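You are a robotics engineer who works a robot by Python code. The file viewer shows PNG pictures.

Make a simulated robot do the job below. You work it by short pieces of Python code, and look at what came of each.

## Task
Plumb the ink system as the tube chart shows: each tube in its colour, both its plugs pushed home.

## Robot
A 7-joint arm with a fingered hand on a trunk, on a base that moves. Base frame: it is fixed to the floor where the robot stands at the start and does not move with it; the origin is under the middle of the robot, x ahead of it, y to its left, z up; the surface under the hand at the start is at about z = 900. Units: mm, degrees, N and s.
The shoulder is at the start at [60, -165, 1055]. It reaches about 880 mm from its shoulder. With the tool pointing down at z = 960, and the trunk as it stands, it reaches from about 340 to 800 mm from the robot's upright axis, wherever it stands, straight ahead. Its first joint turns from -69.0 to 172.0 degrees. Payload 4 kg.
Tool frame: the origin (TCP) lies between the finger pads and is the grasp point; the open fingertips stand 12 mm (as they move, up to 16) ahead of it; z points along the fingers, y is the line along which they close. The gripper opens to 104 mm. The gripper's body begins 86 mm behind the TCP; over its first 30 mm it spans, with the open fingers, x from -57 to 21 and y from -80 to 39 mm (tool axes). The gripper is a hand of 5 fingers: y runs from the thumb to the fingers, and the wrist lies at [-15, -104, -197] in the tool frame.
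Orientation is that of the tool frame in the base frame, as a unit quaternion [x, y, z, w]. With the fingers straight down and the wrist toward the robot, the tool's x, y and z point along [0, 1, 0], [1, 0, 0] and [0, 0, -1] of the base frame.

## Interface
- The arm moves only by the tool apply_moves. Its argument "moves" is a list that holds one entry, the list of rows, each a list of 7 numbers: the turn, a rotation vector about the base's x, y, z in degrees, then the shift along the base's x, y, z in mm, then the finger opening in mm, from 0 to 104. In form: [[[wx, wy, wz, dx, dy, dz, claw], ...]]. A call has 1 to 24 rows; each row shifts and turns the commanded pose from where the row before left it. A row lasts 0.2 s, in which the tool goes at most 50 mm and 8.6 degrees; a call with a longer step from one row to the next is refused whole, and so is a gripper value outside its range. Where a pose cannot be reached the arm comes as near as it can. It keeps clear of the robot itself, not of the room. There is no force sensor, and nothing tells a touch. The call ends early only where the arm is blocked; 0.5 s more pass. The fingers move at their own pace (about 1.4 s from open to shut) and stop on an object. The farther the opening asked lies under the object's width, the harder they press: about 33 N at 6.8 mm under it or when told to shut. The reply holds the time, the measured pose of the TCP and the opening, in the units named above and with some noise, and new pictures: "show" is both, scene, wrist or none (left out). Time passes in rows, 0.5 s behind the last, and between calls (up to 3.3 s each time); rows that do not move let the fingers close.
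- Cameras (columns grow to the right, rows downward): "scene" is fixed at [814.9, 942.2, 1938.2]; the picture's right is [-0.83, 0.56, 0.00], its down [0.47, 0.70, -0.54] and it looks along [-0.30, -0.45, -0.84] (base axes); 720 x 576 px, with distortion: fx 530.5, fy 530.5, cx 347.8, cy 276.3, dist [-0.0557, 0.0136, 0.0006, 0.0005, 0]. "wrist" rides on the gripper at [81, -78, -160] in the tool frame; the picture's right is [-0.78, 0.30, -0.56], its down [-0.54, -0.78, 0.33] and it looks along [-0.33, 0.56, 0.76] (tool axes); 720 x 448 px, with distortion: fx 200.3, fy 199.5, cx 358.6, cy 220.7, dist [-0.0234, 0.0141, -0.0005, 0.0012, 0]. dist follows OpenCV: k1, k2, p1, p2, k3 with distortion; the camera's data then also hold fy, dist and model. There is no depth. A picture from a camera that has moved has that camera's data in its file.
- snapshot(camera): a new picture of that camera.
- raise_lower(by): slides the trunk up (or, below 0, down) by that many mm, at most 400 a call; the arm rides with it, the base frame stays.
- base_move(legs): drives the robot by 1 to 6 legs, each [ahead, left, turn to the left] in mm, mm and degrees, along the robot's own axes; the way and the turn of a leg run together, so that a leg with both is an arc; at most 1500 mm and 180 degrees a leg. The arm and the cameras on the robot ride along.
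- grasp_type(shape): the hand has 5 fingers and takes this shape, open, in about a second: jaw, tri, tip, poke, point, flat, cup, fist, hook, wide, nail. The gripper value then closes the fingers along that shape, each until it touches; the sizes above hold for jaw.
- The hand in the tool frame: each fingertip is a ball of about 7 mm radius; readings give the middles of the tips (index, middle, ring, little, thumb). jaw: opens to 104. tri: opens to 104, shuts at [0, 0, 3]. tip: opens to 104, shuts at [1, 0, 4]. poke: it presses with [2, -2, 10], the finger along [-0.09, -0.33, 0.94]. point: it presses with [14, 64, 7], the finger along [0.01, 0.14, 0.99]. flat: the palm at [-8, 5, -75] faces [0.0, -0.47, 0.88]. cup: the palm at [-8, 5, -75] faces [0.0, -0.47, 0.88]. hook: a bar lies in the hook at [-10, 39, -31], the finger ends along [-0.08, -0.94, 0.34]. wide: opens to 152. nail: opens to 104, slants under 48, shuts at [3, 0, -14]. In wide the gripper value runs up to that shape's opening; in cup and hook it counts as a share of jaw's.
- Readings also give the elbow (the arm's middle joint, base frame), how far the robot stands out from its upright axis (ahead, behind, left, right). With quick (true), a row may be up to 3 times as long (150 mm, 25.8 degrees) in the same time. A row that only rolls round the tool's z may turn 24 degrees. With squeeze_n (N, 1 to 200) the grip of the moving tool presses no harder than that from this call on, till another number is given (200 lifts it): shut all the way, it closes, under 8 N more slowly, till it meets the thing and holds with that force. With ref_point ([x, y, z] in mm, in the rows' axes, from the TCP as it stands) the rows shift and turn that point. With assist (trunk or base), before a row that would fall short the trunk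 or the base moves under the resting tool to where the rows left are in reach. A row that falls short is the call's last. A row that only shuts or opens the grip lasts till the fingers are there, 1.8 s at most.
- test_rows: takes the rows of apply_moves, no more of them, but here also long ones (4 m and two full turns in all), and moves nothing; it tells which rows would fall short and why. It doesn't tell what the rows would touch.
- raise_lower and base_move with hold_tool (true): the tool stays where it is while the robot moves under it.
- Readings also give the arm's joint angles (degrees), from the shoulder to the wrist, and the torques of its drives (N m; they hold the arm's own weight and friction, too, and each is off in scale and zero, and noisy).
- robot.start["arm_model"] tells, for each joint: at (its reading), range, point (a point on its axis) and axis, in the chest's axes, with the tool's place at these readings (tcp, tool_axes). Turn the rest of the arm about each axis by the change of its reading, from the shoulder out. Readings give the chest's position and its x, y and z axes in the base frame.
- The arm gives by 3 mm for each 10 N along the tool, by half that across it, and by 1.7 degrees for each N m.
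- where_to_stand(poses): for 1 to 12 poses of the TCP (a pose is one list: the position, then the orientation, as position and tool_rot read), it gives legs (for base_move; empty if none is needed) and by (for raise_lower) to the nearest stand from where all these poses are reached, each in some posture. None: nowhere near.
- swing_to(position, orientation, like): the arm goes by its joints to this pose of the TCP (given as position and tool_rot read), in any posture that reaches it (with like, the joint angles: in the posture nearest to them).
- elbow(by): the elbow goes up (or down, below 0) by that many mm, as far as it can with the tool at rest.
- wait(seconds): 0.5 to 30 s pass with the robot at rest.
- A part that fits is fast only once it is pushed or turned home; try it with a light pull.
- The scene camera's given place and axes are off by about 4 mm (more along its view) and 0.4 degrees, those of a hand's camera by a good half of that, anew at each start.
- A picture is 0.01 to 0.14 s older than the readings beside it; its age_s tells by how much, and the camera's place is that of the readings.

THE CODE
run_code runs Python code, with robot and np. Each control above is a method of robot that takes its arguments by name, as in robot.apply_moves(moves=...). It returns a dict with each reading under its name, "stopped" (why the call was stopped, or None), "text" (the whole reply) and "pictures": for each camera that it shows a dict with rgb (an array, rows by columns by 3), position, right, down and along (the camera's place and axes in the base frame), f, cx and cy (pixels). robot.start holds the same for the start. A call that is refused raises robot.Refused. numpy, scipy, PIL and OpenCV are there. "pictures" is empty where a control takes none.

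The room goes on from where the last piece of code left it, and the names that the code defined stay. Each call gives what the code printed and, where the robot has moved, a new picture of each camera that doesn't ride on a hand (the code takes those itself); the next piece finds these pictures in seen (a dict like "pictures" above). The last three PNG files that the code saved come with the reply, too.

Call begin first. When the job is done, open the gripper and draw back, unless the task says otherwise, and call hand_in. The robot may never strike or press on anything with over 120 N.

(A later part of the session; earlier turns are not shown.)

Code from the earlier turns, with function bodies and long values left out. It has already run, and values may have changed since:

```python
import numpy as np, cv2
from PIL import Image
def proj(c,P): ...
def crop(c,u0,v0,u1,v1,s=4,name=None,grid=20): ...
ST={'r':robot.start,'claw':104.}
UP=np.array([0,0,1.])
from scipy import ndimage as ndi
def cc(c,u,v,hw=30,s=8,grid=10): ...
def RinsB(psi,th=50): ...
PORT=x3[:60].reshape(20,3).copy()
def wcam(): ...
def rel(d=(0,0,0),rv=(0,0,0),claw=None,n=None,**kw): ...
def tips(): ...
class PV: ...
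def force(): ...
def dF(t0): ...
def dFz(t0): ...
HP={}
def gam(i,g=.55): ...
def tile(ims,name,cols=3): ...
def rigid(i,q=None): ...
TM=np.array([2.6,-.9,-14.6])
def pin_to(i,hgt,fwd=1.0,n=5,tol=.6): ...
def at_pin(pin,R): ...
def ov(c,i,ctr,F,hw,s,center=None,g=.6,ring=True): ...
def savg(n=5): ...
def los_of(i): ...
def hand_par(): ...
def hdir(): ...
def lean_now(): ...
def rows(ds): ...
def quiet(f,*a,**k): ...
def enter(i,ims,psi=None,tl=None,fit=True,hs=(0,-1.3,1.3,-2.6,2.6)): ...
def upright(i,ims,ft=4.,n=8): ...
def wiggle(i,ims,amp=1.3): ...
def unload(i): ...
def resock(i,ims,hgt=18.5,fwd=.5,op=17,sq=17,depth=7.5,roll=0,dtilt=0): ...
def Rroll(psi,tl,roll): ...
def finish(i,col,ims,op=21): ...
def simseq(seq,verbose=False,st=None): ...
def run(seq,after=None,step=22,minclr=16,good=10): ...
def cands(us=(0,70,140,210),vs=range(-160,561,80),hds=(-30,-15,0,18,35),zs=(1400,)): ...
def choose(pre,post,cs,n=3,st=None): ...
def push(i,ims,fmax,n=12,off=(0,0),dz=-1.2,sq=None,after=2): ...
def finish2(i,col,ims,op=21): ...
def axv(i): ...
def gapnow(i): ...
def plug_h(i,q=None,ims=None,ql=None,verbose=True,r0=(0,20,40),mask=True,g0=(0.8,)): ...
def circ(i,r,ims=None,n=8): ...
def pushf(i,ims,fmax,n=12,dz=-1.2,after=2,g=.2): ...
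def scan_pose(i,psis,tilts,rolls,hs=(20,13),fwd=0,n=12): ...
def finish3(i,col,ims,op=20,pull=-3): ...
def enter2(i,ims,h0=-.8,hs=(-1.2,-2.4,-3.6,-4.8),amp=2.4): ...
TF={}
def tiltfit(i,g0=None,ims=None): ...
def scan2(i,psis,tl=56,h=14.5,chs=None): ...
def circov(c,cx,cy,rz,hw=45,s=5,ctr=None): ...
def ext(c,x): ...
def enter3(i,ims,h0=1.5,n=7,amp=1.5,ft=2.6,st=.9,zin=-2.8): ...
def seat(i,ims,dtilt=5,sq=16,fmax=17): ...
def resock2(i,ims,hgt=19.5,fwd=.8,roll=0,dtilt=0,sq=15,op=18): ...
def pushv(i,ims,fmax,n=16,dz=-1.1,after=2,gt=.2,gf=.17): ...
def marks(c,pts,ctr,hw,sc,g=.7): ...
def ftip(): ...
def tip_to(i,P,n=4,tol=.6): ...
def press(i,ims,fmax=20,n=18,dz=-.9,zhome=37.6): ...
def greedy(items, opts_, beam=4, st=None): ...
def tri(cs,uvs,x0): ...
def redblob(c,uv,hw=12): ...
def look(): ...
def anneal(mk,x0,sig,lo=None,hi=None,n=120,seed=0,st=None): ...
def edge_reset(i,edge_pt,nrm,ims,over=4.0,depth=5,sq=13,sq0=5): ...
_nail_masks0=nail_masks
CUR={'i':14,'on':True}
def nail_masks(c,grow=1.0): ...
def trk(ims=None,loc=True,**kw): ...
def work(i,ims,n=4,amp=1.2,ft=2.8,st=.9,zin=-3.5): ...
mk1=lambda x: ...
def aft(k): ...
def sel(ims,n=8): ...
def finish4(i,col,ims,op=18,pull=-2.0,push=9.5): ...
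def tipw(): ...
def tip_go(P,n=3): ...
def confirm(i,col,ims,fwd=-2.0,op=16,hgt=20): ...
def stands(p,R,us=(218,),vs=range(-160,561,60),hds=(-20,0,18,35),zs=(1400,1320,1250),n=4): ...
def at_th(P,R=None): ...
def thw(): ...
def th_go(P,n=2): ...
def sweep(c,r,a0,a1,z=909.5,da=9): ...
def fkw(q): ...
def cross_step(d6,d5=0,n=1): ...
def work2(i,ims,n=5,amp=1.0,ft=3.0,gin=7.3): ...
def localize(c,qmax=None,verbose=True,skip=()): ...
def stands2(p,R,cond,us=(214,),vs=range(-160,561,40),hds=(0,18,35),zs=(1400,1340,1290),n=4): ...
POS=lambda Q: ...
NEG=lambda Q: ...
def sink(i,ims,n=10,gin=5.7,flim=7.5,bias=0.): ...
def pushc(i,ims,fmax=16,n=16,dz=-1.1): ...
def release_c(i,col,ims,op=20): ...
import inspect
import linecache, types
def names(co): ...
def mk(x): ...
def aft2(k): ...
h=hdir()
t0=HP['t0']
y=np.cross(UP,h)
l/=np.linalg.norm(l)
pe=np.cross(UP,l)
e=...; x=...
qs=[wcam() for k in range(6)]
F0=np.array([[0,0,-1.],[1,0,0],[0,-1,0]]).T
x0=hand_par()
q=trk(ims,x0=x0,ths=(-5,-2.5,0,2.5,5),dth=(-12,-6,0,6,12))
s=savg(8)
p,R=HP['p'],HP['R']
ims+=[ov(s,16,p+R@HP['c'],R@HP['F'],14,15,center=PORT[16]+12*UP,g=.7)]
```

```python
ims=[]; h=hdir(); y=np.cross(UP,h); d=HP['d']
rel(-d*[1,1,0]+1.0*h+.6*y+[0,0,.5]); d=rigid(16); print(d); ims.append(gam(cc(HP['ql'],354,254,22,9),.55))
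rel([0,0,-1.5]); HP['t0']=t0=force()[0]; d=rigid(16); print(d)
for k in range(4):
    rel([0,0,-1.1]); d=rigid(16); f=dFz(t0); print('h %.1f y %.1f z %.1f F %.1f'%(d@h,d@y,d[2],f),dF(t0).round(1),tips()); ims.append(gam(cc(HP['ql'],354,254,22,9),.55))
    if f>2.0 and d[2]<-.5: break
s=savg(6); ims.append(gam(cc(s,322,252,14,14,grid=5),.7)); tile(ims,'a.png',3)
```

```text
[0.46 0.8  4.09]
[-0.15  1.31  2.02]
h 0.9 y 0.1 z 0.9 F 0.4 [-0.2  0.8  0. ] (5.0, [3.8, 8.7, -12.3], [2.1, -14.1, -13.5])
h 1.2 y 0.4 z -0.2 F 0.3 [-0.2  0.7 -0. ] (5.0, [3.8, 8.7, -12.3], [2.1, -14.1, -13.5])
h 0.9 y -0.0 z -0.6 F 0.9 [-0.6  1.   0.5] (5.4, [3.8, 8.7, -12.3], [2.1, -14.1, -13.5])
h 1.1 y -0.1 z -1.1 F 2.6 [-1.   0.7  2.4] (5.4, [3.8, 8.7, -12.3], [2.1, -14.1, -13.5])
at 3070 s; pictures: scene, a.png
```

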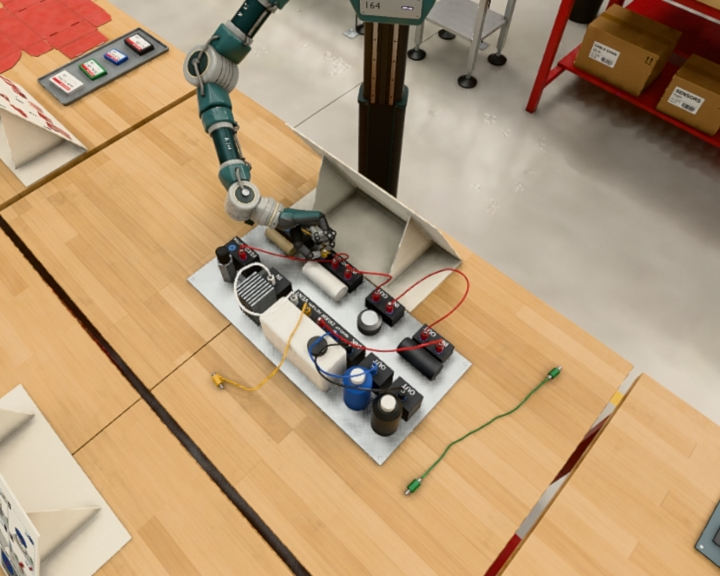

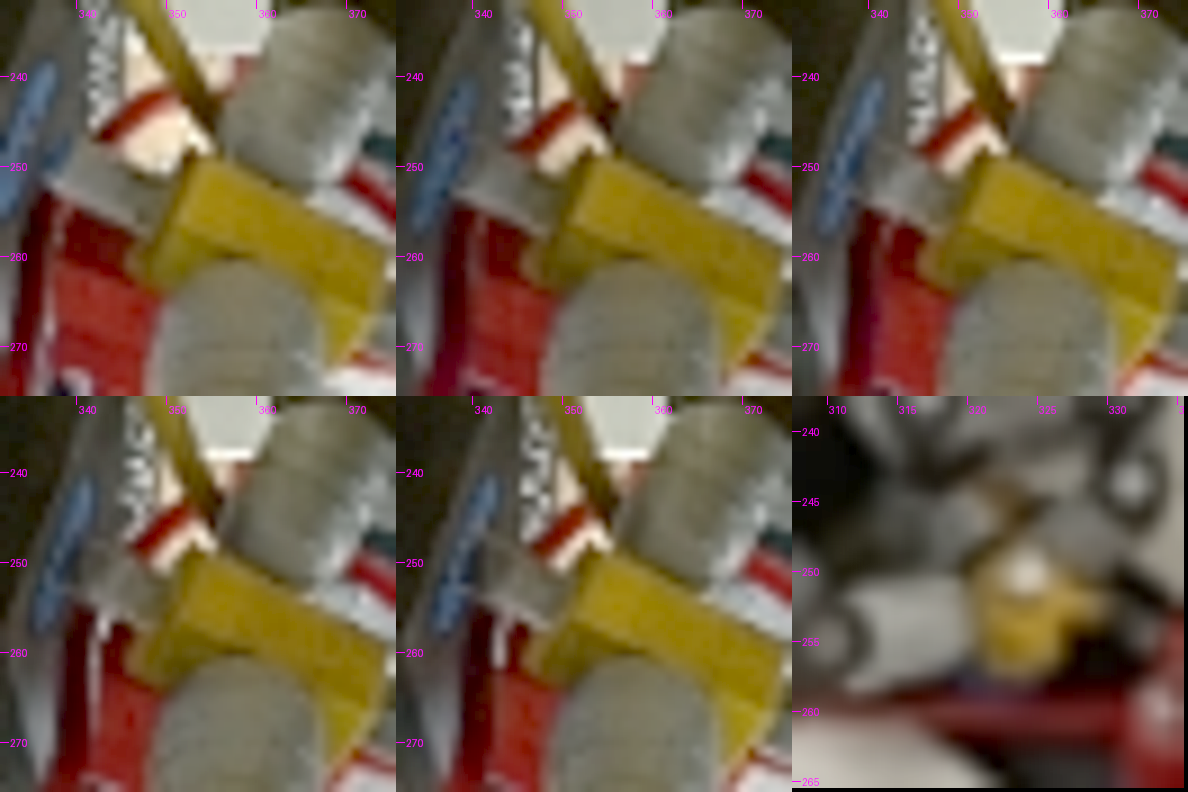

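```python
ims=[]
for k in range(7):
    dz=np.clip((f-4.5)*.6,-.25,.8)
    rows([-.5*h+dz*UP+.5*y,-.5*h-1.0*y,.5*y]); d=rigid(16); f=dFz(t0); x,e=tiltfit(16,9.5 if k==0 else None)
    print('h %.1f y %.1f z %.1f F %.1f'%(d@h,d@y,d[2],f),dF(t0).round(1),tips(),x.round(1),round(e)); ims.append(gam(cc(HP['ql'],354,254,22,9),.55))
    if ST['r']['opening']<3.8 or x[0]<7: break
s=savg(6); ims.append(gam(cc(s,322,252,14,14,grid=5),.7)); tile(ims,'a.png',4)
```

```text
h 0.6 y -0.3 z -1.3 F 3.8 [0.5 2.6 2.3] (5.5, [2.6, 9.3, -12.1], [2.1, -14.1, -13.5]) [ 9.6 -4.   4.4 11.9 -0.1] 139
h 0.7 y 0.7 z -2.1 F 5.1 [-0.1  4.5  2.8] (4.8, [3.9, 8.8, -12.1], [1.2, -13.6, -13.4]) [ 9.  -2.4  4.5  4.5 -0.2] 106
h -0.3 y 0.3 z -1.9 F 3.0 [0.4 4.4 0.7] (4.6, [3.9, 8.8, -12.1], [1.2, -13.6, -13.4]) [ 9.2 -1.9  5.2  0.9 -0.4] 108
h -1.1 y 0.2 z -1.7 F 4.7 [0.  3.7 2.7] (4.3, [3.9, 8.8, -12.1], [1.2, -13.6, -13.4]) [ 9.6 -1.1  2.9  0.7 -0.4] 118
h -3.2 y 0.8 z -2.5 F 3.2 [0.6 4.3 0.8] (4.2, [3.5, 10.3, -12.0], [1.2, -13.6, -13.4]) [ 9.3 -0.4 -2.3 -4.6  0. ] 82
h -3.7 y 0.9 z -2.4 F 3.9 [-0.3  5.6  1. ] (4.2, [3.6, 9.7, -10.8], [1.2, -13.6, -13.4]) [ 9.2  1.1 -1.8 -3.1  0.1] 86
h -5.5 y 0.9 z -2.7 F 4.4 [-1.   4.   2.4] (4.2, [3.6, 9.7, -10.8], [1.2, -13.6, -13.4]) [ 8.9  6.3 -1.4 -1.5  0. ] 75
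at 3075 s; pictures: scene, a.png
```

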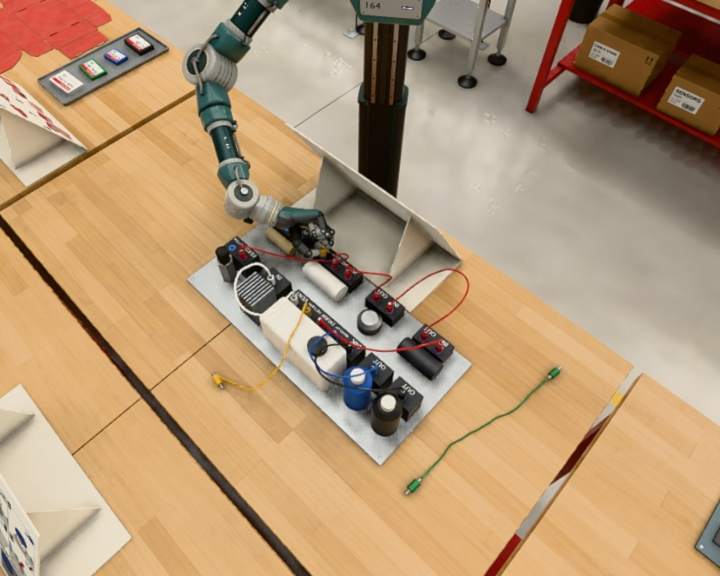

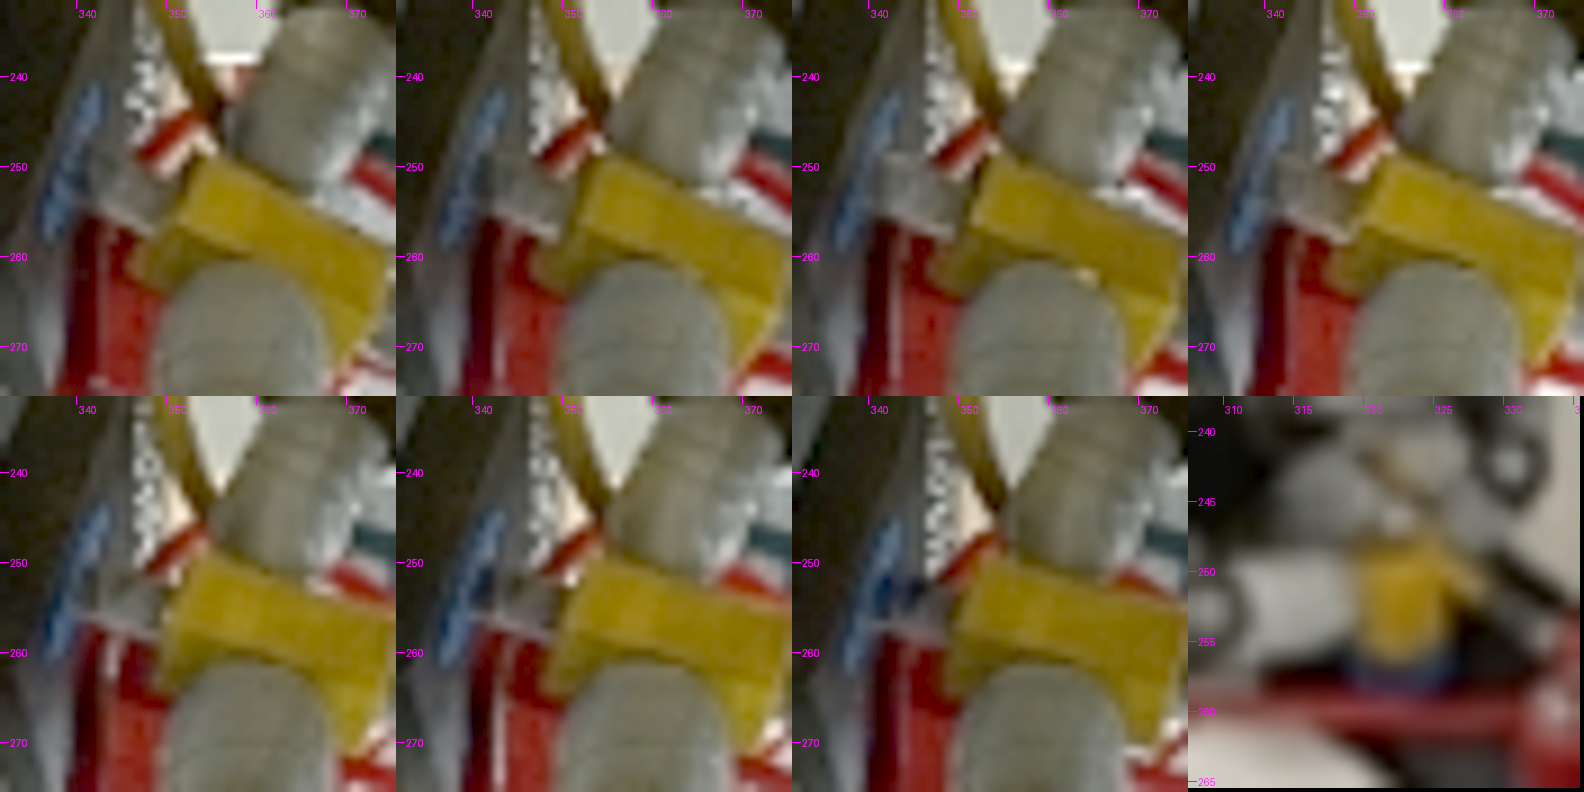

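```python
ims=[]; pe=HP['pe']
for k in range(3):
    x=TF[16]; rel(-np.clip(x[1]*.25,-1.2,1.2)*pe+[0,0,-.3]); d=rigid(16); x,e=tiltfit(16,ims=ims); print(d.round(1),round(dFz(t0),1),dF(t0).round(1),x.round(1),round(e),tips())
    if abs(x[1])<2: break
g=sink(16,ims,n=6,flim=6.5); tile(sel(ims,8),'a.png',4)
```

```text
[-1.8 -5.3 -2.8] 4.7 [-0.7  3.3  3.1] [ 8.6  6.  -2.6  1.1  0.1] 93 (4.2, [3.6, 9.7, -10.8], [1.2, -13.6, -13.4])
[-0.8 -5.  -3.3] 4.0 [-2.7  3.   2.8] [ 7.4  5.5  0.2  1.1 -0.1] 108 (4.4, [3.6, 9.7, -10.8], [1.8, -14.5, -13.1])
[ 0.1 -5.1 -3.4] 4.2 [-3.1  2.7  3.3] [ 7.4  6.   0.2  8.8 -0.2] 118 (4.5, [3.6, 9.7, -10.8], [1.8, -14.5, -13.1])
   [-2.3  2.5  3.2] 4.2 z -3.5 [ 7.2  7.3  2.7  8.1 -0.5] 130 (4.9, [3.6, 9.7, -10.8], [1.8, -14.5, -13.1]) [-0.8 -6.2 18.7]
at 3077 s; pictures: scene, a.png
```

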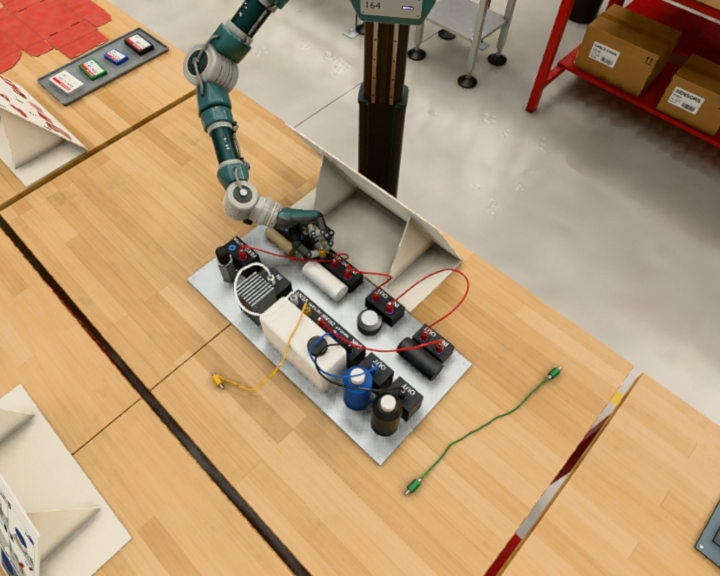

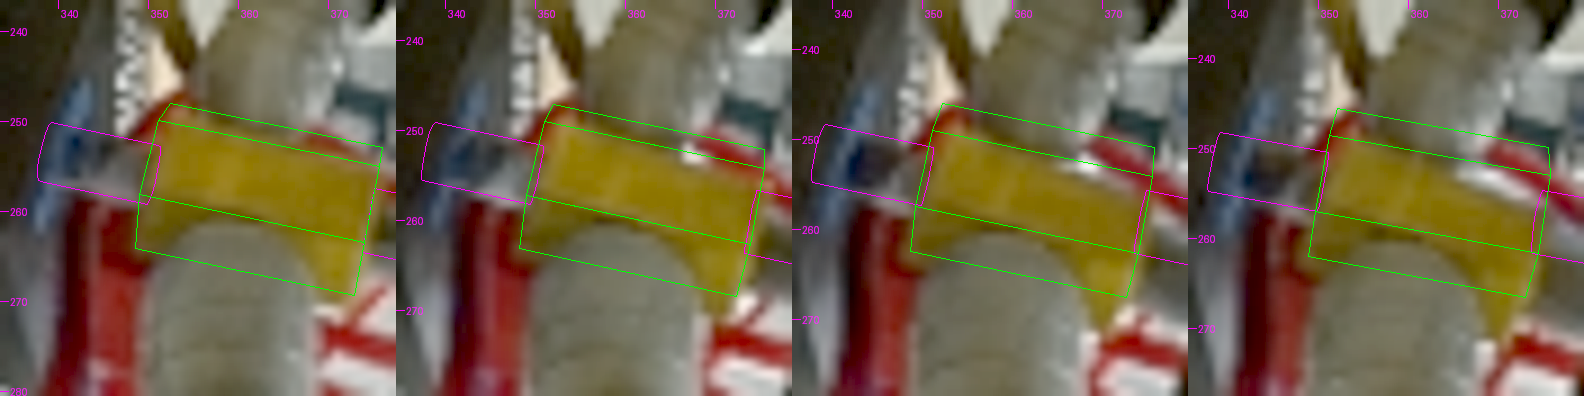

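```python
ims=[]; qs=[wcam() for k in range(4)]; q=dict(qs[0]); q['rgb']=np.mean([k['rgb'] for k in qs],0).round().astype(np.uint8); rigid(16,q)
x,e=tiltfit(16,8.,ims); print(x,e); ims.append(gam(cc(q,356,255,22,9),.55))
TF[16]=np.array([8.,-1,0,35,0]); x,e=tiltfit(16,None,ims); print(x,e)
s=savg(8); ims.append(ov(s,16,PORT[16]+19*UP,F0,14,14,center=PORT[16]+12*UP,g=.7)); tile(ims,'a.png',2)
```

```text
[ 7.39 -2.24  1.97 -4.63 -0.12] 108.97234862453932
[ 7.03 -0.88  0.59  5.   -0.21] 113.77614056935603
at 3077 s; pictures: a.png
```

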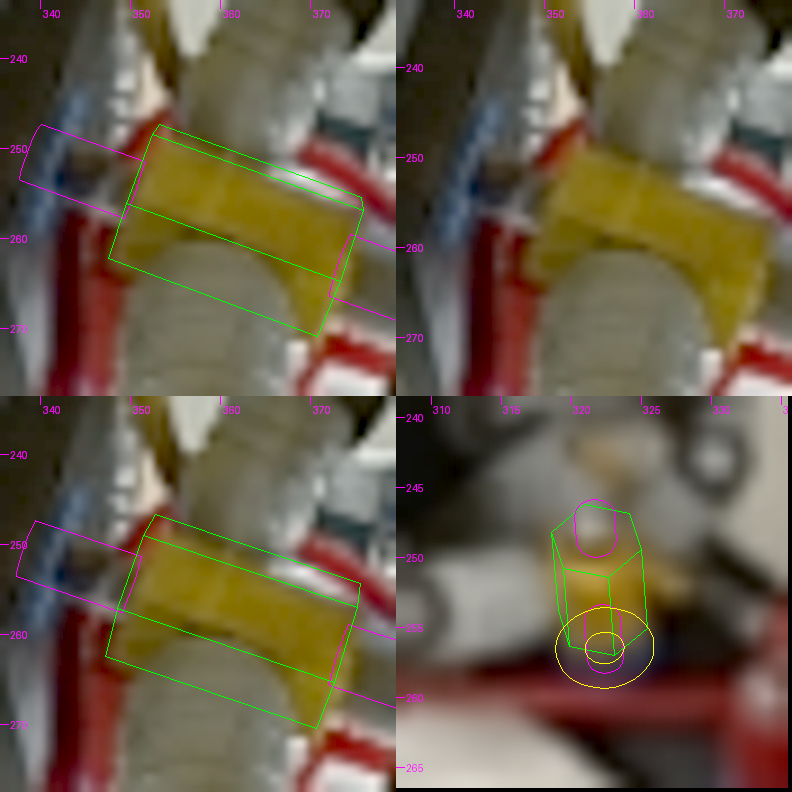

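```python
ims=[]; rel(.6*pe+[0,0,-.4])
for k in range(4):
    f,z=circ(16,.7 if k<2 else 1.0,None); x,e=tiltfit(16,7.,ims); print(x.round(1),round(e),(HP['p']+HP['R']@TM-PORT[16]).round(1))
    if x[0]<6 or ST['r']['opening']<3.8: break
    if f<4.5: rel([0,0,-.7])
tile(ims,'a.png',4)
```

```text
circ 0.7 F 2.6 z -5.0 [-1.   1.3  2. ] op 4.9 ix 3.6
[ 6.3 -2.2 -2.4 -6.4  0.3] 98 [-1.4 -6.1 17.2]
  circ 0.7 F -0.1 z -4.8 [-2.5  1.3 -0.3] op 5.1 ix 3.6
[ 6.1 -3.  -0.5  1.3 -0. ] 104 [-0.5 -6.  17.3]
  circ 1.0 F 3.9 z -5.6 [-1.5  1.1  3.6] op 5.2 ix 3.1
[ 6.6 -2.8 -4.   0.5  0.1] 106 [-0.6 -6.4 16.5]
  circ 1.0 F 2.8 z -5.8 [-0.4  2.6  1.5] op 5.2 ix 3.1
[ 6.3 -2.3 -3.   2.   0.2] 107 [-0.9 -6.  16.3]
at 3089 s; pictures: scene, a.png
```

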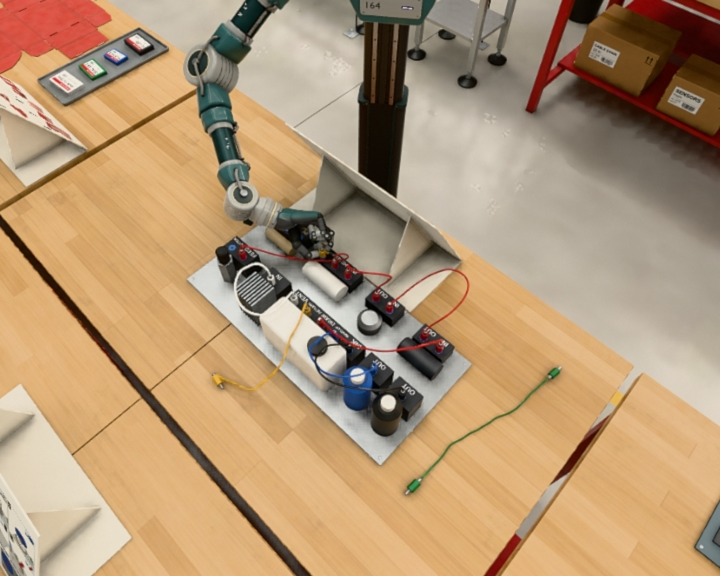

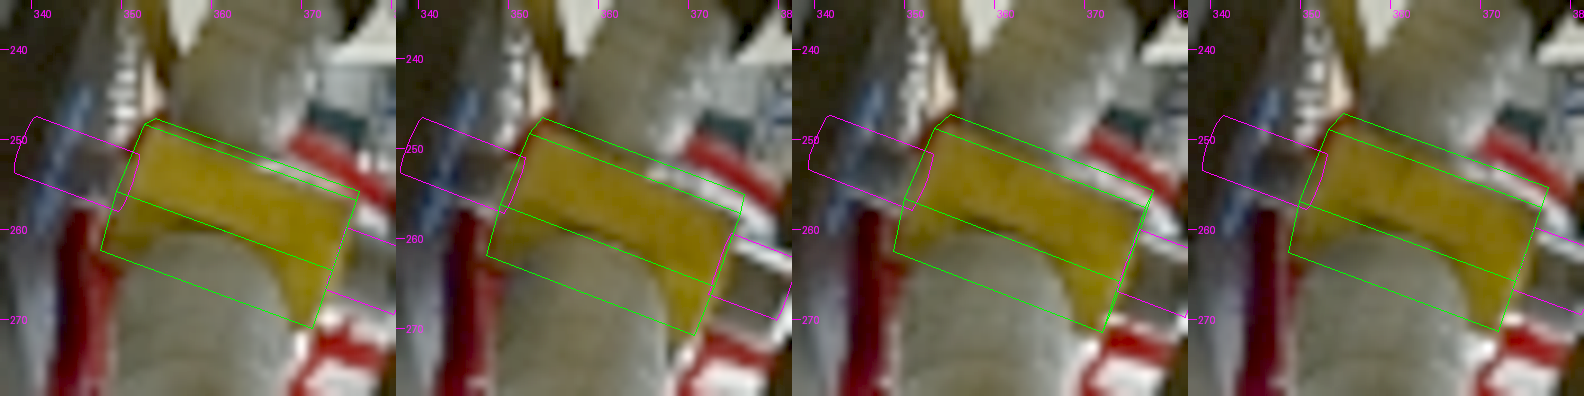

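```python
ims=[]; rel([0,0,1.0]); rel(claw=18,n=2); rel(); rigid(16); x,e=tiltfit(16,6.,ims); print(x,e)
quiet(pin_to,16,24,-1.5); print(HP['p']+HP['R']@TM-PORT[16]); x,e=tiltfit(16,6.,ims); print(x,e); ims.append(gam(cc(HP['ql'],354,254,33,6),.55))
s=savg(6); ims.append(gam(cc(s,322,250,14,14,grid=5),.7)); tile(ims,'a.png',4)
```

```text
[ 6.26 -1.44 -1.06 40.79 -0.01] 82.63532560420775
[-0.04 -1.89 23.37]
[ 5.99 -2.15  4.88 10.75  0.05] 85.38732027964643
at 3092 s; pictures: scene, a.png
```

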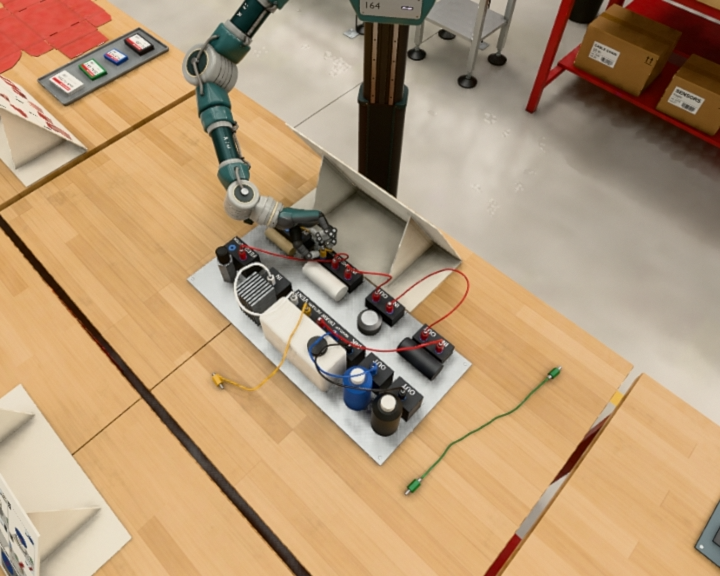

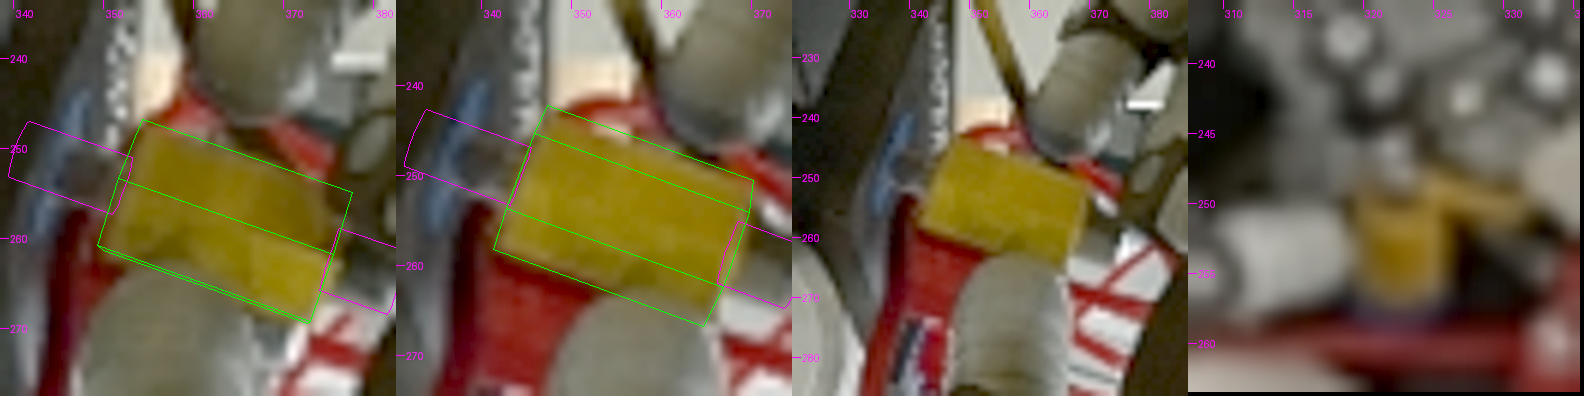

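```python
ims=[]; quiet(pin_to,16,33,0.); print(HP['p']+HP['R']@TM-PORT[16]); HP['t0']=t0=force()[0]
rel(claw=0,squeeze_n=10); rel(n=2); print(tips(),dF(t0).round(1)); rigid(16); x,e=tiltfit(16,6.,ims); print(x,e)
g=pushc(16,ims,fmax=16.5); tile(sel(ims,8),'a.png',4)
```

```text
[ 0.51 -0.03 32.72]
(6.9, [4.4, 8.6, -14.0], [1.9, -13.0, -14.8]) [0.  0.7 2.6]
[ 5.94  1.41 -2.   11.56 -0.12] 143.05328487185125
  F 2.9 gap 6.0 tilt 5.5 -3.3 [-1.   1.   2.5] pin [ 0.4  0.2 33.6] op 6.8 ix 4.4 th 1.9
  F 5.1 gap 5.7 tilt 7.7 -1.5 [-0.1  1.3  4.4] pin [ 0.1  1.  33.3] op 6.8 ix 4.4 th 1.9
  F 7.5 gap 5.4 tilt 7.5 -1.1 [-1.7  0.6  7.4] pin [ 0.9  1.2 33. ] op 6.7 ix 4.4 th 1.9
  F 9.0 gap 5.5 tilt 7.5 -1.8 [-2.2 -0.5  9.6] pin [ 0.8  1.8 32.8] op 6.8 ix 4.4 th 1.9
  F 9.3 gap 5.5 tilt 7.7 -2.7 [-2.7 -0.8 10.1] pin [ 0.9  1.8 32.8] op 6.8 ix 4.4 th 1.9
  F 9.4 gap 5.4 tilt 7.0 -1.1 [-4.1 -0.8 10.4] pin [ 1.5  2.1 32.6] op 7.4 ix 4.4 th 1.9
  F 13.3 gap 5.5 tilt 7.8 -1.3 [-3.5  0.2 13.7] pin [ 1.5  2.2 32.5] op 7.5 ix 4.4 th 1.9
  F 16.1 gap 5.8 tilt 7.8 -0.5 [-4.4 -0.5 17. ] pin [ 1.9  2.7 32.1] op 8.2 ix 3.2 th 1.4
  F 16.8 gap 5.4 tilt 7.7 -1.4 [-5.2 -0.8 18. ] pin [ 2.2  2.8 32. ] op 8.2 ix 3.2 th 1.4
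at 3101 s; pictures: scene, a.png
```

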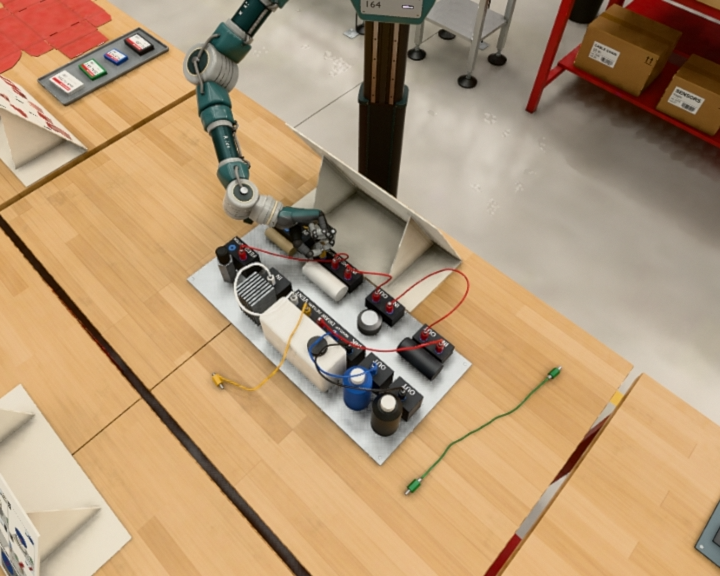

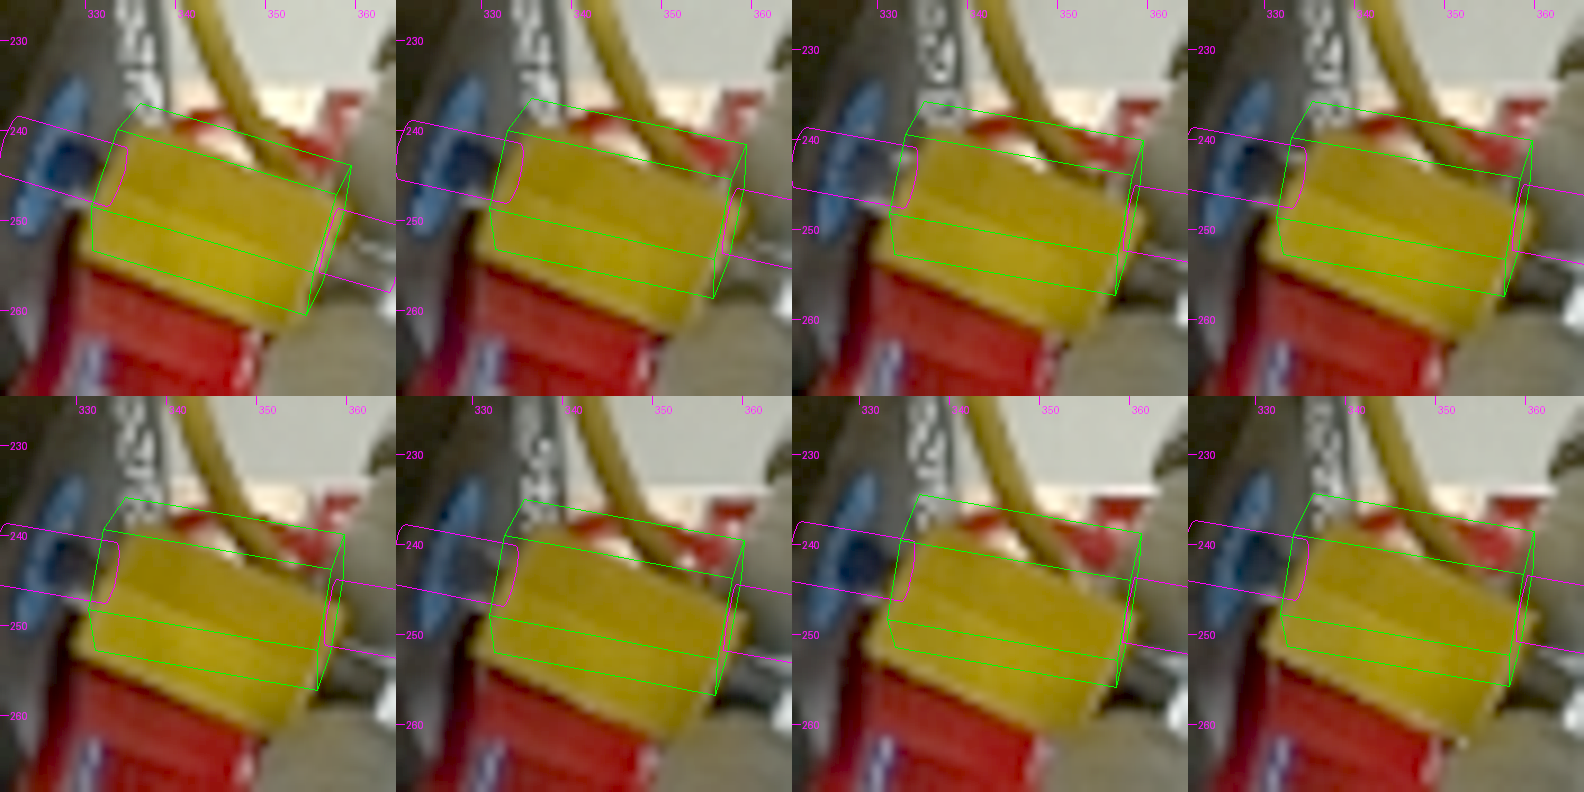

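```python
pe=HP['pe']; h=hdir()
rel(1.5*pe-1.0*h+[0,0,3]); print(dF(t0).round(1)); rel(1.5*pe-1.0*h+[0,0,2]); print(dF(t0).round(1)); rigid(16); print(HP['p']+HP['R']@TM-PORT[16])
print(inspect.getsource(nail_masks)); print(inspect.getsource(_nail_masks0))
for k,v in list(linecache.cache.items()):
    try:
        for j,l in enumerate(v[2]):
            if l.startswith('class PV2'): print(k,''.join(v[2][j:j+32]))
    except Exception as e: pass
tile([gam(cc(HP['ql'],346,250,28,12),.55)],'a.png')
```

```text
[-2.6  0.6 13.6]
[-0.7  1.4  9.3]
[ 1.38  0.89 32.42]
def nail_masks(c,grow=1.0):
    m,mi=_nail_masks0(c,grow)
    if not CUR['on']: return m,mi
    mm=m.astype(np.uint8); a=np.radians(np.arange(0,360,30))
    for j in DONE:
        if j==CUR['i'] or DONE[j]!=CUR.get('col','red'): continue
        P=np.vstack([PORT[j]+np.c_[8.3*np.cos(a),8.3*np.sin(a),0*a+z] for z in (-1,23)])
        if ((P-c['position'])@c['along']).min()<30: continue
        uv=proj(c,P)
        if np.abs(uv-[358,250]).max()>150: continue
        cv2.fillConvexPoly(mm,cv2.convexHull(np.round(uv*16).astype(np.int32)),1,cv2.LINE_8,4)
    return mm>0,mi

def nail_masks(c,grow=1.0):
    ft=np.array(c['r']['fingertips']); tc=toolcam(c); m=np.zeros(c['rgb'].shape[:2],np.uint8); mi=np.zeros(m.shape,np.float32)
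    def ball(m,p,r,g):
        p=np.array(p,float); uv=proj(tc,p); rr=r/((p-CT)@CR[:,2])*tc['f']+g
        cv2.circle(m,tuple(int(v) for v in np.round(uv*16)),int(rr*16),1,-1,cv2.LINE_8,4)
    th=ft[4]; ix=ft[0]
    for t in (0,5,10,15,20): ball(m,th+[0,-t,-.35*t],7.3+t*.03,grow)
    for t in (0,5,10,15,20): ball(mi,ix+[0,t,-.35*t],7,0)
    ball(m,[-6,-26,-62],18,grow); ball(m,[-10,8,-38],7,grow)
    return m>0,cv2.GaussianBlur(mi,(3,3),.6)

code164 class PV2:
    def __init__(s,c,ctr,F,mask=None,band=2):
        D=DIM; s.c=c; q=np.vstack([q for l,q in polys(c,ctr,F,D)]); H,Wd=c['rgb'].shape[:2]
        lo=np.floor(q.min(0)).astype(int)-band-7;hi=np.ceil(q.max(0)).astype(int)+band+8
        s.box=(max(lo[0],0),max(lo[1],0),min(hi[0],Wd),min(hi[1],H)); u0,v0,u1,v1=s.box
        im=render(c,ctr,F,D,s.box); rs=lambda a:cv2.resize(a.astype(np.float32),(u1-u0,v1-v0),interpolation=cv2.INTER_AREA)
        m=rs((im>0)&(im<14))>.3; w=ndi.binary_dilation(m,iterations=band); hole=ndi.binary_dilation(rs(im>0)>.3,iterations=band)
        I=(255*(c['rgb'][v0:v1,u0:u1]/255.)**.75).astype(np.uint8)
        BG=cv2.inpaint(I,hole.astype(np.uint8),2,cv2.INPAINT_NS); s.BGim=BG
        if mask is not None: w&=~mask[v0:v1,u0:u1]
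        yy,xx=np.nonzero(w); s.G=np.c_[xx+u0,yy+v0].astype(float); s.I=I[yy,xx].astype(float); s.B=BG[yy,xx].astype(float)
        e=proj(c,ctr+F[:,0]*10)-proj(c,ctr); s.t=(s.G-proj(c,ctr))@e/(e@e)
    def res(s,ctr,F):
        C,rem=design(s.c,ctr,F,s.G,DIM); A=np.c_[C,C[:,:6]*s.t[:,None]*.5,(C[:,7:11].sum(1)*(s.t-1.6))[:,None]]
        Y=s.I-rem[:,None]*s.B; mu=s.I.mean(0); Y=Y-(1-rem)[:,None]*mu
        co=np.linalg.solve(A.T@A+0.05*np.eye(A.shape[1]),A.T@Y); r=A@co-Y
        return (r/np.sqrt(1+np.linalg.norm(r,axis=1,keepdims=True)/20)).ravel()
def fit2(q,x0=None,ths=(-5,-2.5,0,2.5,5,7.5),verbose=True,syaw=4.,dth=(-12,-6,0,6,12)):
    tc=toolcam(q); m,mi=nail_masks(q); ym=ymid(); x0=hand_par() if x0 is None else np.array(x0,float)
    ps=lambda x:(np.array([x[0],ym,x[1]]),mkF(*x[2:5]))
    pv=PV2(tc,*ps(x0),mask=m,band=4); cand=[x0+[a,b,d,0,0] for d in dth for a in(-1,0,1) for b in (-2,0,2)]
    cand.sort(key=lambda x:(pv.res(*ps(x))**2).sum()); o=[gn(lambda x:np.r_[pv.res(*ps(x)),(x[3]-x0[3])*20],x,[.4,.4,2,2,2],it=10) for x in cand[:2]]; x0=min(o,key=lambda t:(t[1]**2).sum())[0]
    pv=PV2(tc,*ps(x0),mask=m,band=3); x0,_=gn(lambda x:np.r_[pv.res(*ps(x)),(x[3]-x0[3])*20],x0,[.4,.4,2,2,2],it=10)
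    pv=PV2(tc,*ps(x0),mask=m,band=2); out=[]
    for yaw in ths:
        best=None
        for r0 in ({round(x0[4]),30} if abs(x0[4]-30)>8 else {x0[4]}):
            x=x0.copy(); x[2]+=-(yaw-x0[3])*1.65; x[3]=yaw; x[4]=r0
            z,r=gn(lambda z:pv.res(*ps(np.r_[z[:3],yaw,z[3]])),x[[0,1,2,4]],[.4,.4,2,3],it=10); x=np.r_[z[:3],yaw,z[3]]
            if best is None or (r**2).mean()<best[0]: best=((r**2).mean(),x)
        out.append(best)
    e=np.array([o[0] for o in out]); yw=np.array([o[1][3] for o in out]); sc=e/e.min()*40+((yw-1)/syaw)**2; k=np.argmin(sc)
at 3102 s; pictures: scene, a.png
```

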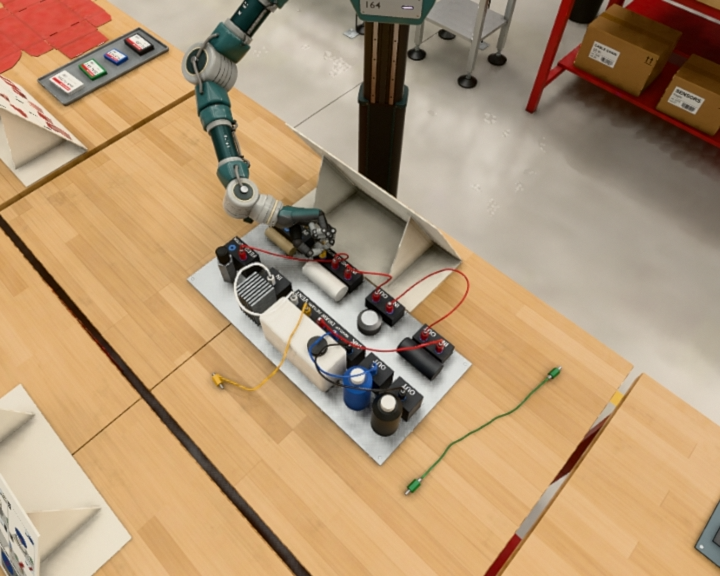

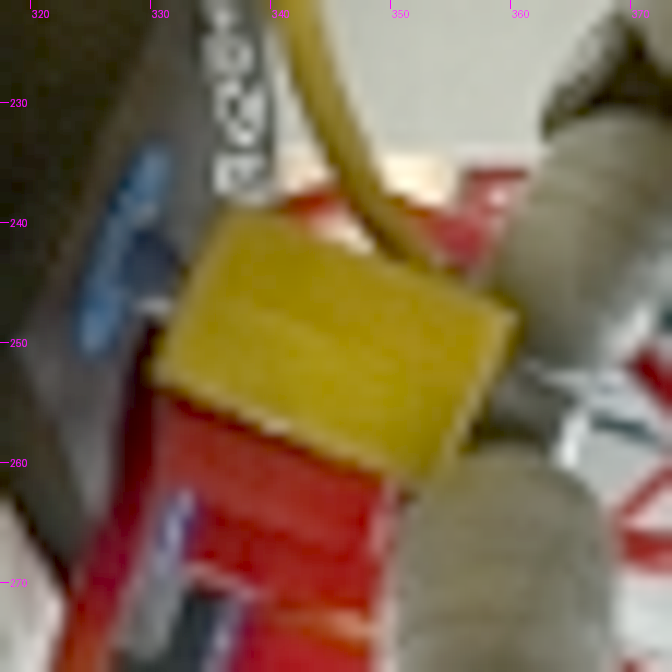

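```python
_nail_masks1=nail_masks
def nail_masks(c,grow=1.0):
    m,mi=_nail_masks1(c,grow)
    if not CUR.get('tube'): return m,mi
    I=cv2.GaussianBlur(c['rgb'].astype(np.float32),(3,3),.5); r,g,b=I[...,0],I[...,1],I[...,2]
    if CUR['col']=='yellow': ym=(b<.42*g)&(g>.55*r)&(g>25)
    else: ym=(g>1.35*r)&(g>1.15*b)&(g>18)
    k=cv2.getStructuringElement(cv2.MORPH_ELLIPSE,(7,7)); op=cv2.morphologyEx(ym.astype(np.uint8),cv2.MORPH_OPEN,k)>0
    tb=ym&~ndi.binary_dilation(op,iterations=2); lab,n=ndi.label(tb,np.ones((3,3))); sz=np.bincount(lab.ravel()); tb=(sz[lab]>12)&(lab>0)
    return m|(ndi.binary_dilation(tb,iterations=3)&~ndi.binary_erosion(op,iterations=1)),mi
CUR['tube']=True
def tiltfit_m(i,g0,ims=None,tls=(-5,0,5),rolls=(0,20,40)):
    o=[]
    for tl in tls:
        for r in rolls:
            TF[i]=np.array([g0,tl,0,r,0.]); x,e=tiltfit(i); o.append((e,x))
    e,x=min(o,key=lambda t:t[0]); TF[i]=x; return tiltfit(i,ims=ims)
ims=[]; x,e=tiltfit_m(16,5.7,ims); print(x,e)
m,mi=nail_masks(HP['ql']); qq=dict(HP['ql']); qq['rgb']=np.where(m[...,None],qq['rgb']//3+np.array([0,0,120],np.uint8),qq['rgb']).astype(np.uint8); ims.append(gam(cc(qq,346,250,22,9),.55))
tile(ims,'a.png')
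```

```text
[ 5.56 -6.15  1.37  7.8  -0.1 ] 73.42325377702275
at 3102 s; pictures: a.png
```

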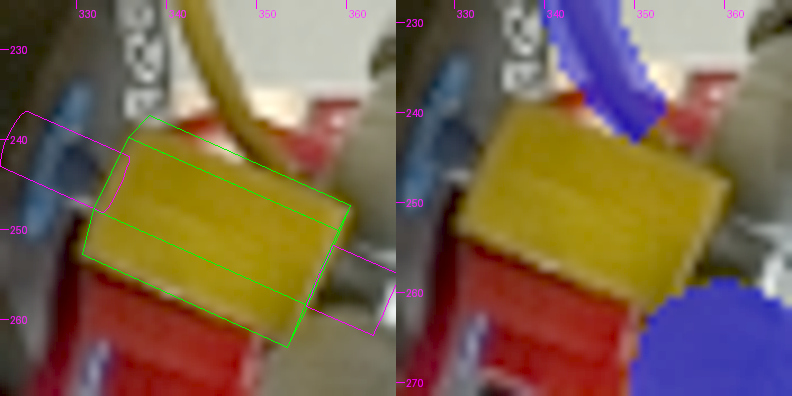

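```python
ims=[]
for k in range(5):
    x=TF[16]; F=dF(t0); f=dFz(t0); l=los_of(16)
    if abs(x[1])<1.5: break
    rel(-np.clip(x[1]*.25,-1.2,1.2)*pe+np.clip((F@l)*.15,-.5,.5)*l+[0,0,1. if f>8 else 0]); rigid(16); x,e=tiltfit(16,ims=ims); print(round(dFz(t0),1),dF(t0).round(1),x.round(1),round(e),(HP['p']+HP['R']@TM-PORT[16]).round(1))
g=pushc(16,ims,fmax=16.5); tile(sel(ims,8),'a.png',4)
```

```text
9.7 [-0.4  1.7  8.9] [ 5.5 -5.5  1.4 24.2 -0.1] 78 [ 0.8  1.  32.4]
6.1 [0.2 0.4 5.9] [ 5.5 -3.8  0.9 33.5 -0.2] 72 [-0.1  0.3 32.7]
5.0 [0.9 2.3 3.7] [ 5.2 -1.9  0.8 32.1 -0.2] 73 [-0.9 -0.3 32.6]
5.7 [1.6 0.7 5.1] [ 5.1 -1.6  1.3 34.4 -0.2] 59 [-1.1 -0.3 32.5]
4.9 [0.9 1.4 4.1] [ 5.1 -1.2  1.  33.  -0.1] 63 [-1.6 -0.1 32.5]
  F 5.5 gap 5.1 tilt -1.0 1.0 [1.1 1.5 4.5] pin [-1.6 -0.  32.5] op 6.5 ix 3.6 th 1.7
  F 7.6 gap 5.3 tilt 0.0 2.3 [0.9 1.4 6.7] pin [-2.4  0.1 32.2] op 6.5 ix 3.6 th 0.5
  F 8.7 gap 4.4 tilt 0.0 2.4 [0.3 1.2 8. ] pin [-2.4  0.4 31.2] op 6.5 ix 3.6 th 0.5
  F 10.2 gap 3.9 tilt -1.1 4.7 [-0.2  1.   9.7] pin [-2.   1.  30.8] op 6.6 ix 3.6 th 0.5
  F 12.5 gap 3.7 tilt -0.7 4.8 [ 0.1  0.3 12.3] pin [-2.3  1.2 30.4] op 6.9 ix 3.6 th 0.5
  F 12.8 gap 3.5 tilt -0.7 4.8 [ 0.2  0.1 12.7] pin [-2.3  1.2 30.2] op 6.9 ix 3.6 th 0.5
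  F 14.7 gap 3.5 tilt -0.8 2.1 [-0.2 -0.  14.7] pin [-2.1  1.3 29.8] op 7.3 ix 3.6 th 0.5
  F 10.4 gap -0.5 tilt -0.8 8.6 [-0.4  0.1 10.4] pin [-2.   0.8 26.3] op 7.2 ix 3.6 th 0.5
  F 10.3 gap 0.0 tilt -0.4 2.2 [ 0.  -0.9 10.8] pin [-2.   0.8 26.3] op 7.2 ix 3.6 th 0.5
  F 13.6 gap 0.0 tilt -0.8 2.0 [-0.1 -0.2 13.8] pin [-2.   0.8 26.3] op 7.3 ix 4.0 th 0.5
at 3108 s; pictures: scene, a.png
```

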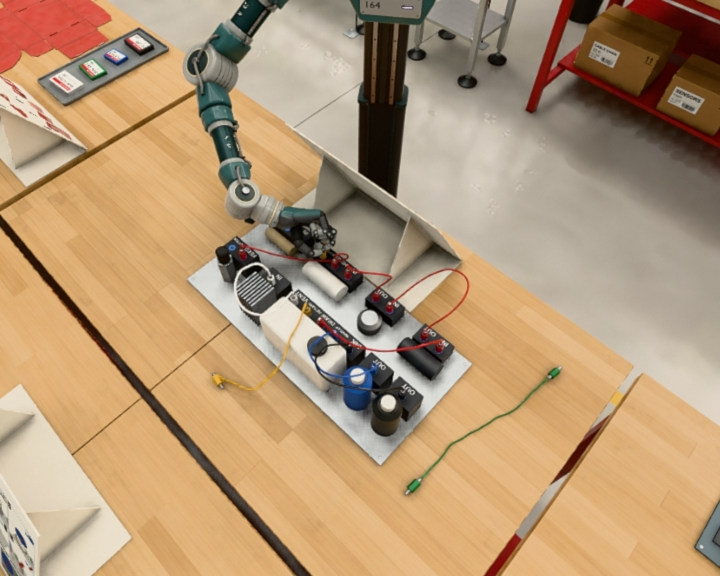

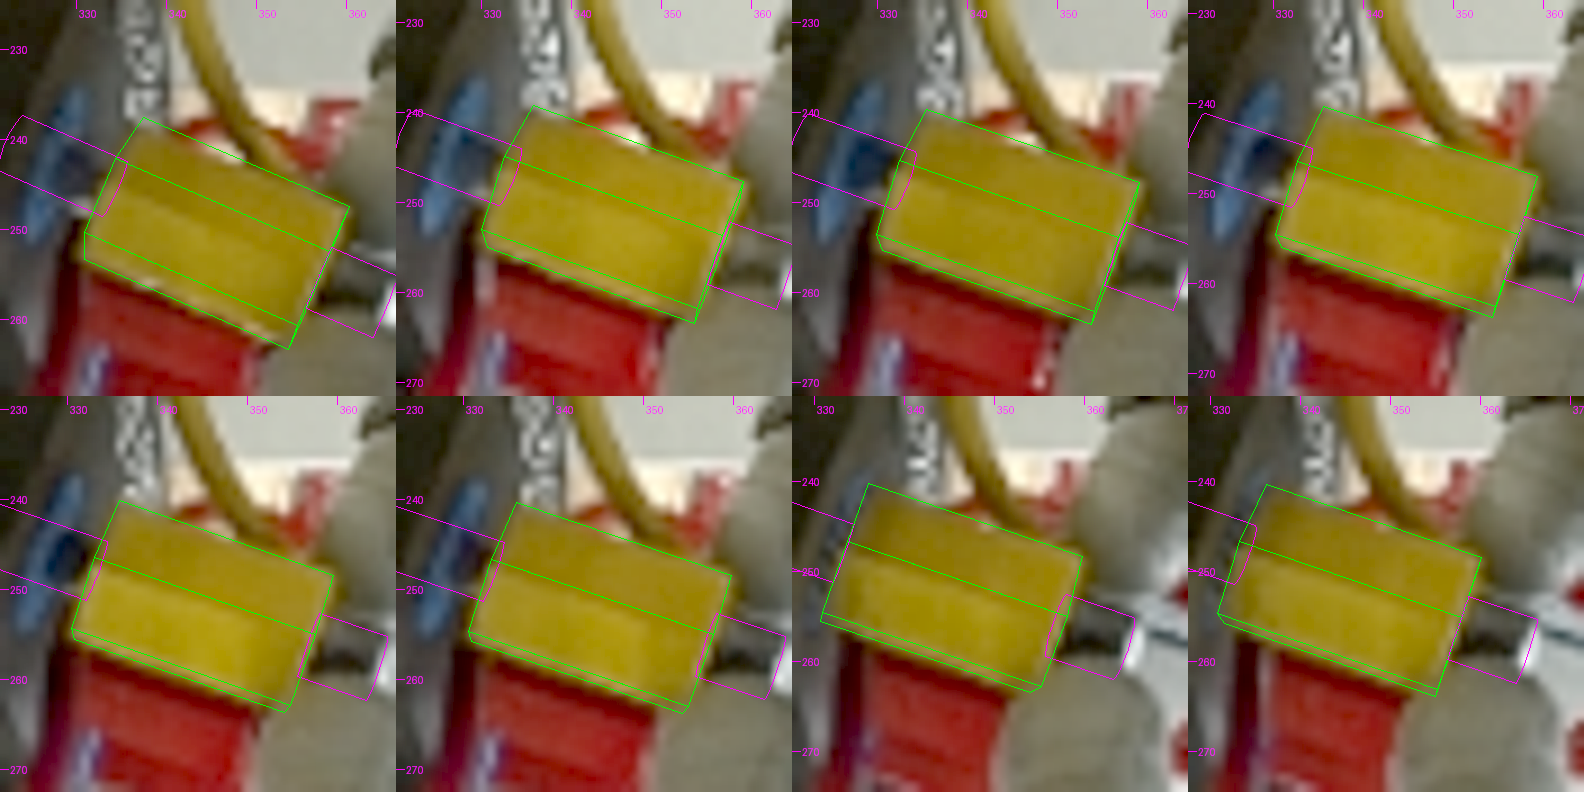

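```python
ims=[]; print(release_c(16,'yellow',ims)); h=hdir(); rel(-h*18+[0,0,3]); rel([8,-5,30]); ims.append(gam(cc(wcam(),330,250,60,4),.6))
seq=[at_pin([560,120,1070],RinsB(84,52)),at_pin([600,-20,1100],RinsB(84,40))]
print(simseq(seq,True)[0]); run(seq,step=20); tile(ims,'a.png')
s=savg(4); crop(s,200,130,400,300,6,name='b.png'); c=wcam(); Image.fromarray(c['rgb']).resize((1440,896),Image.BICUBIC).save('c.png')
```

```text
gap 76 [0.4, 38.3, 0.0, 0.2]
0.3895977171849268
   [ 560.  120. 1070.] q[ 47.  57. -63.  83. -47.  67.  23.] clr 55 fing 66 marg 48 j6 59 err 0.0 score 23.3
   [ 600.  -20. 1100.] q[ 50.  70. -63.  80. -48.  83.  25.] clr 87 fing 97 marg 32 j6 70 err 0.0 score 23.4
23.787779572701016
t 3119.5 tcp [ 601.73  -10.73 1089.8 ] q [ 48.  72. -62.  83. -47.  81.  26.] elb [ 455. -337. 1328.] open 20.9 clr [121. 138.] chest [  53.  -36. 1404.]
at 3120 s; pictures: scene, a.png, b.png, c.png
```

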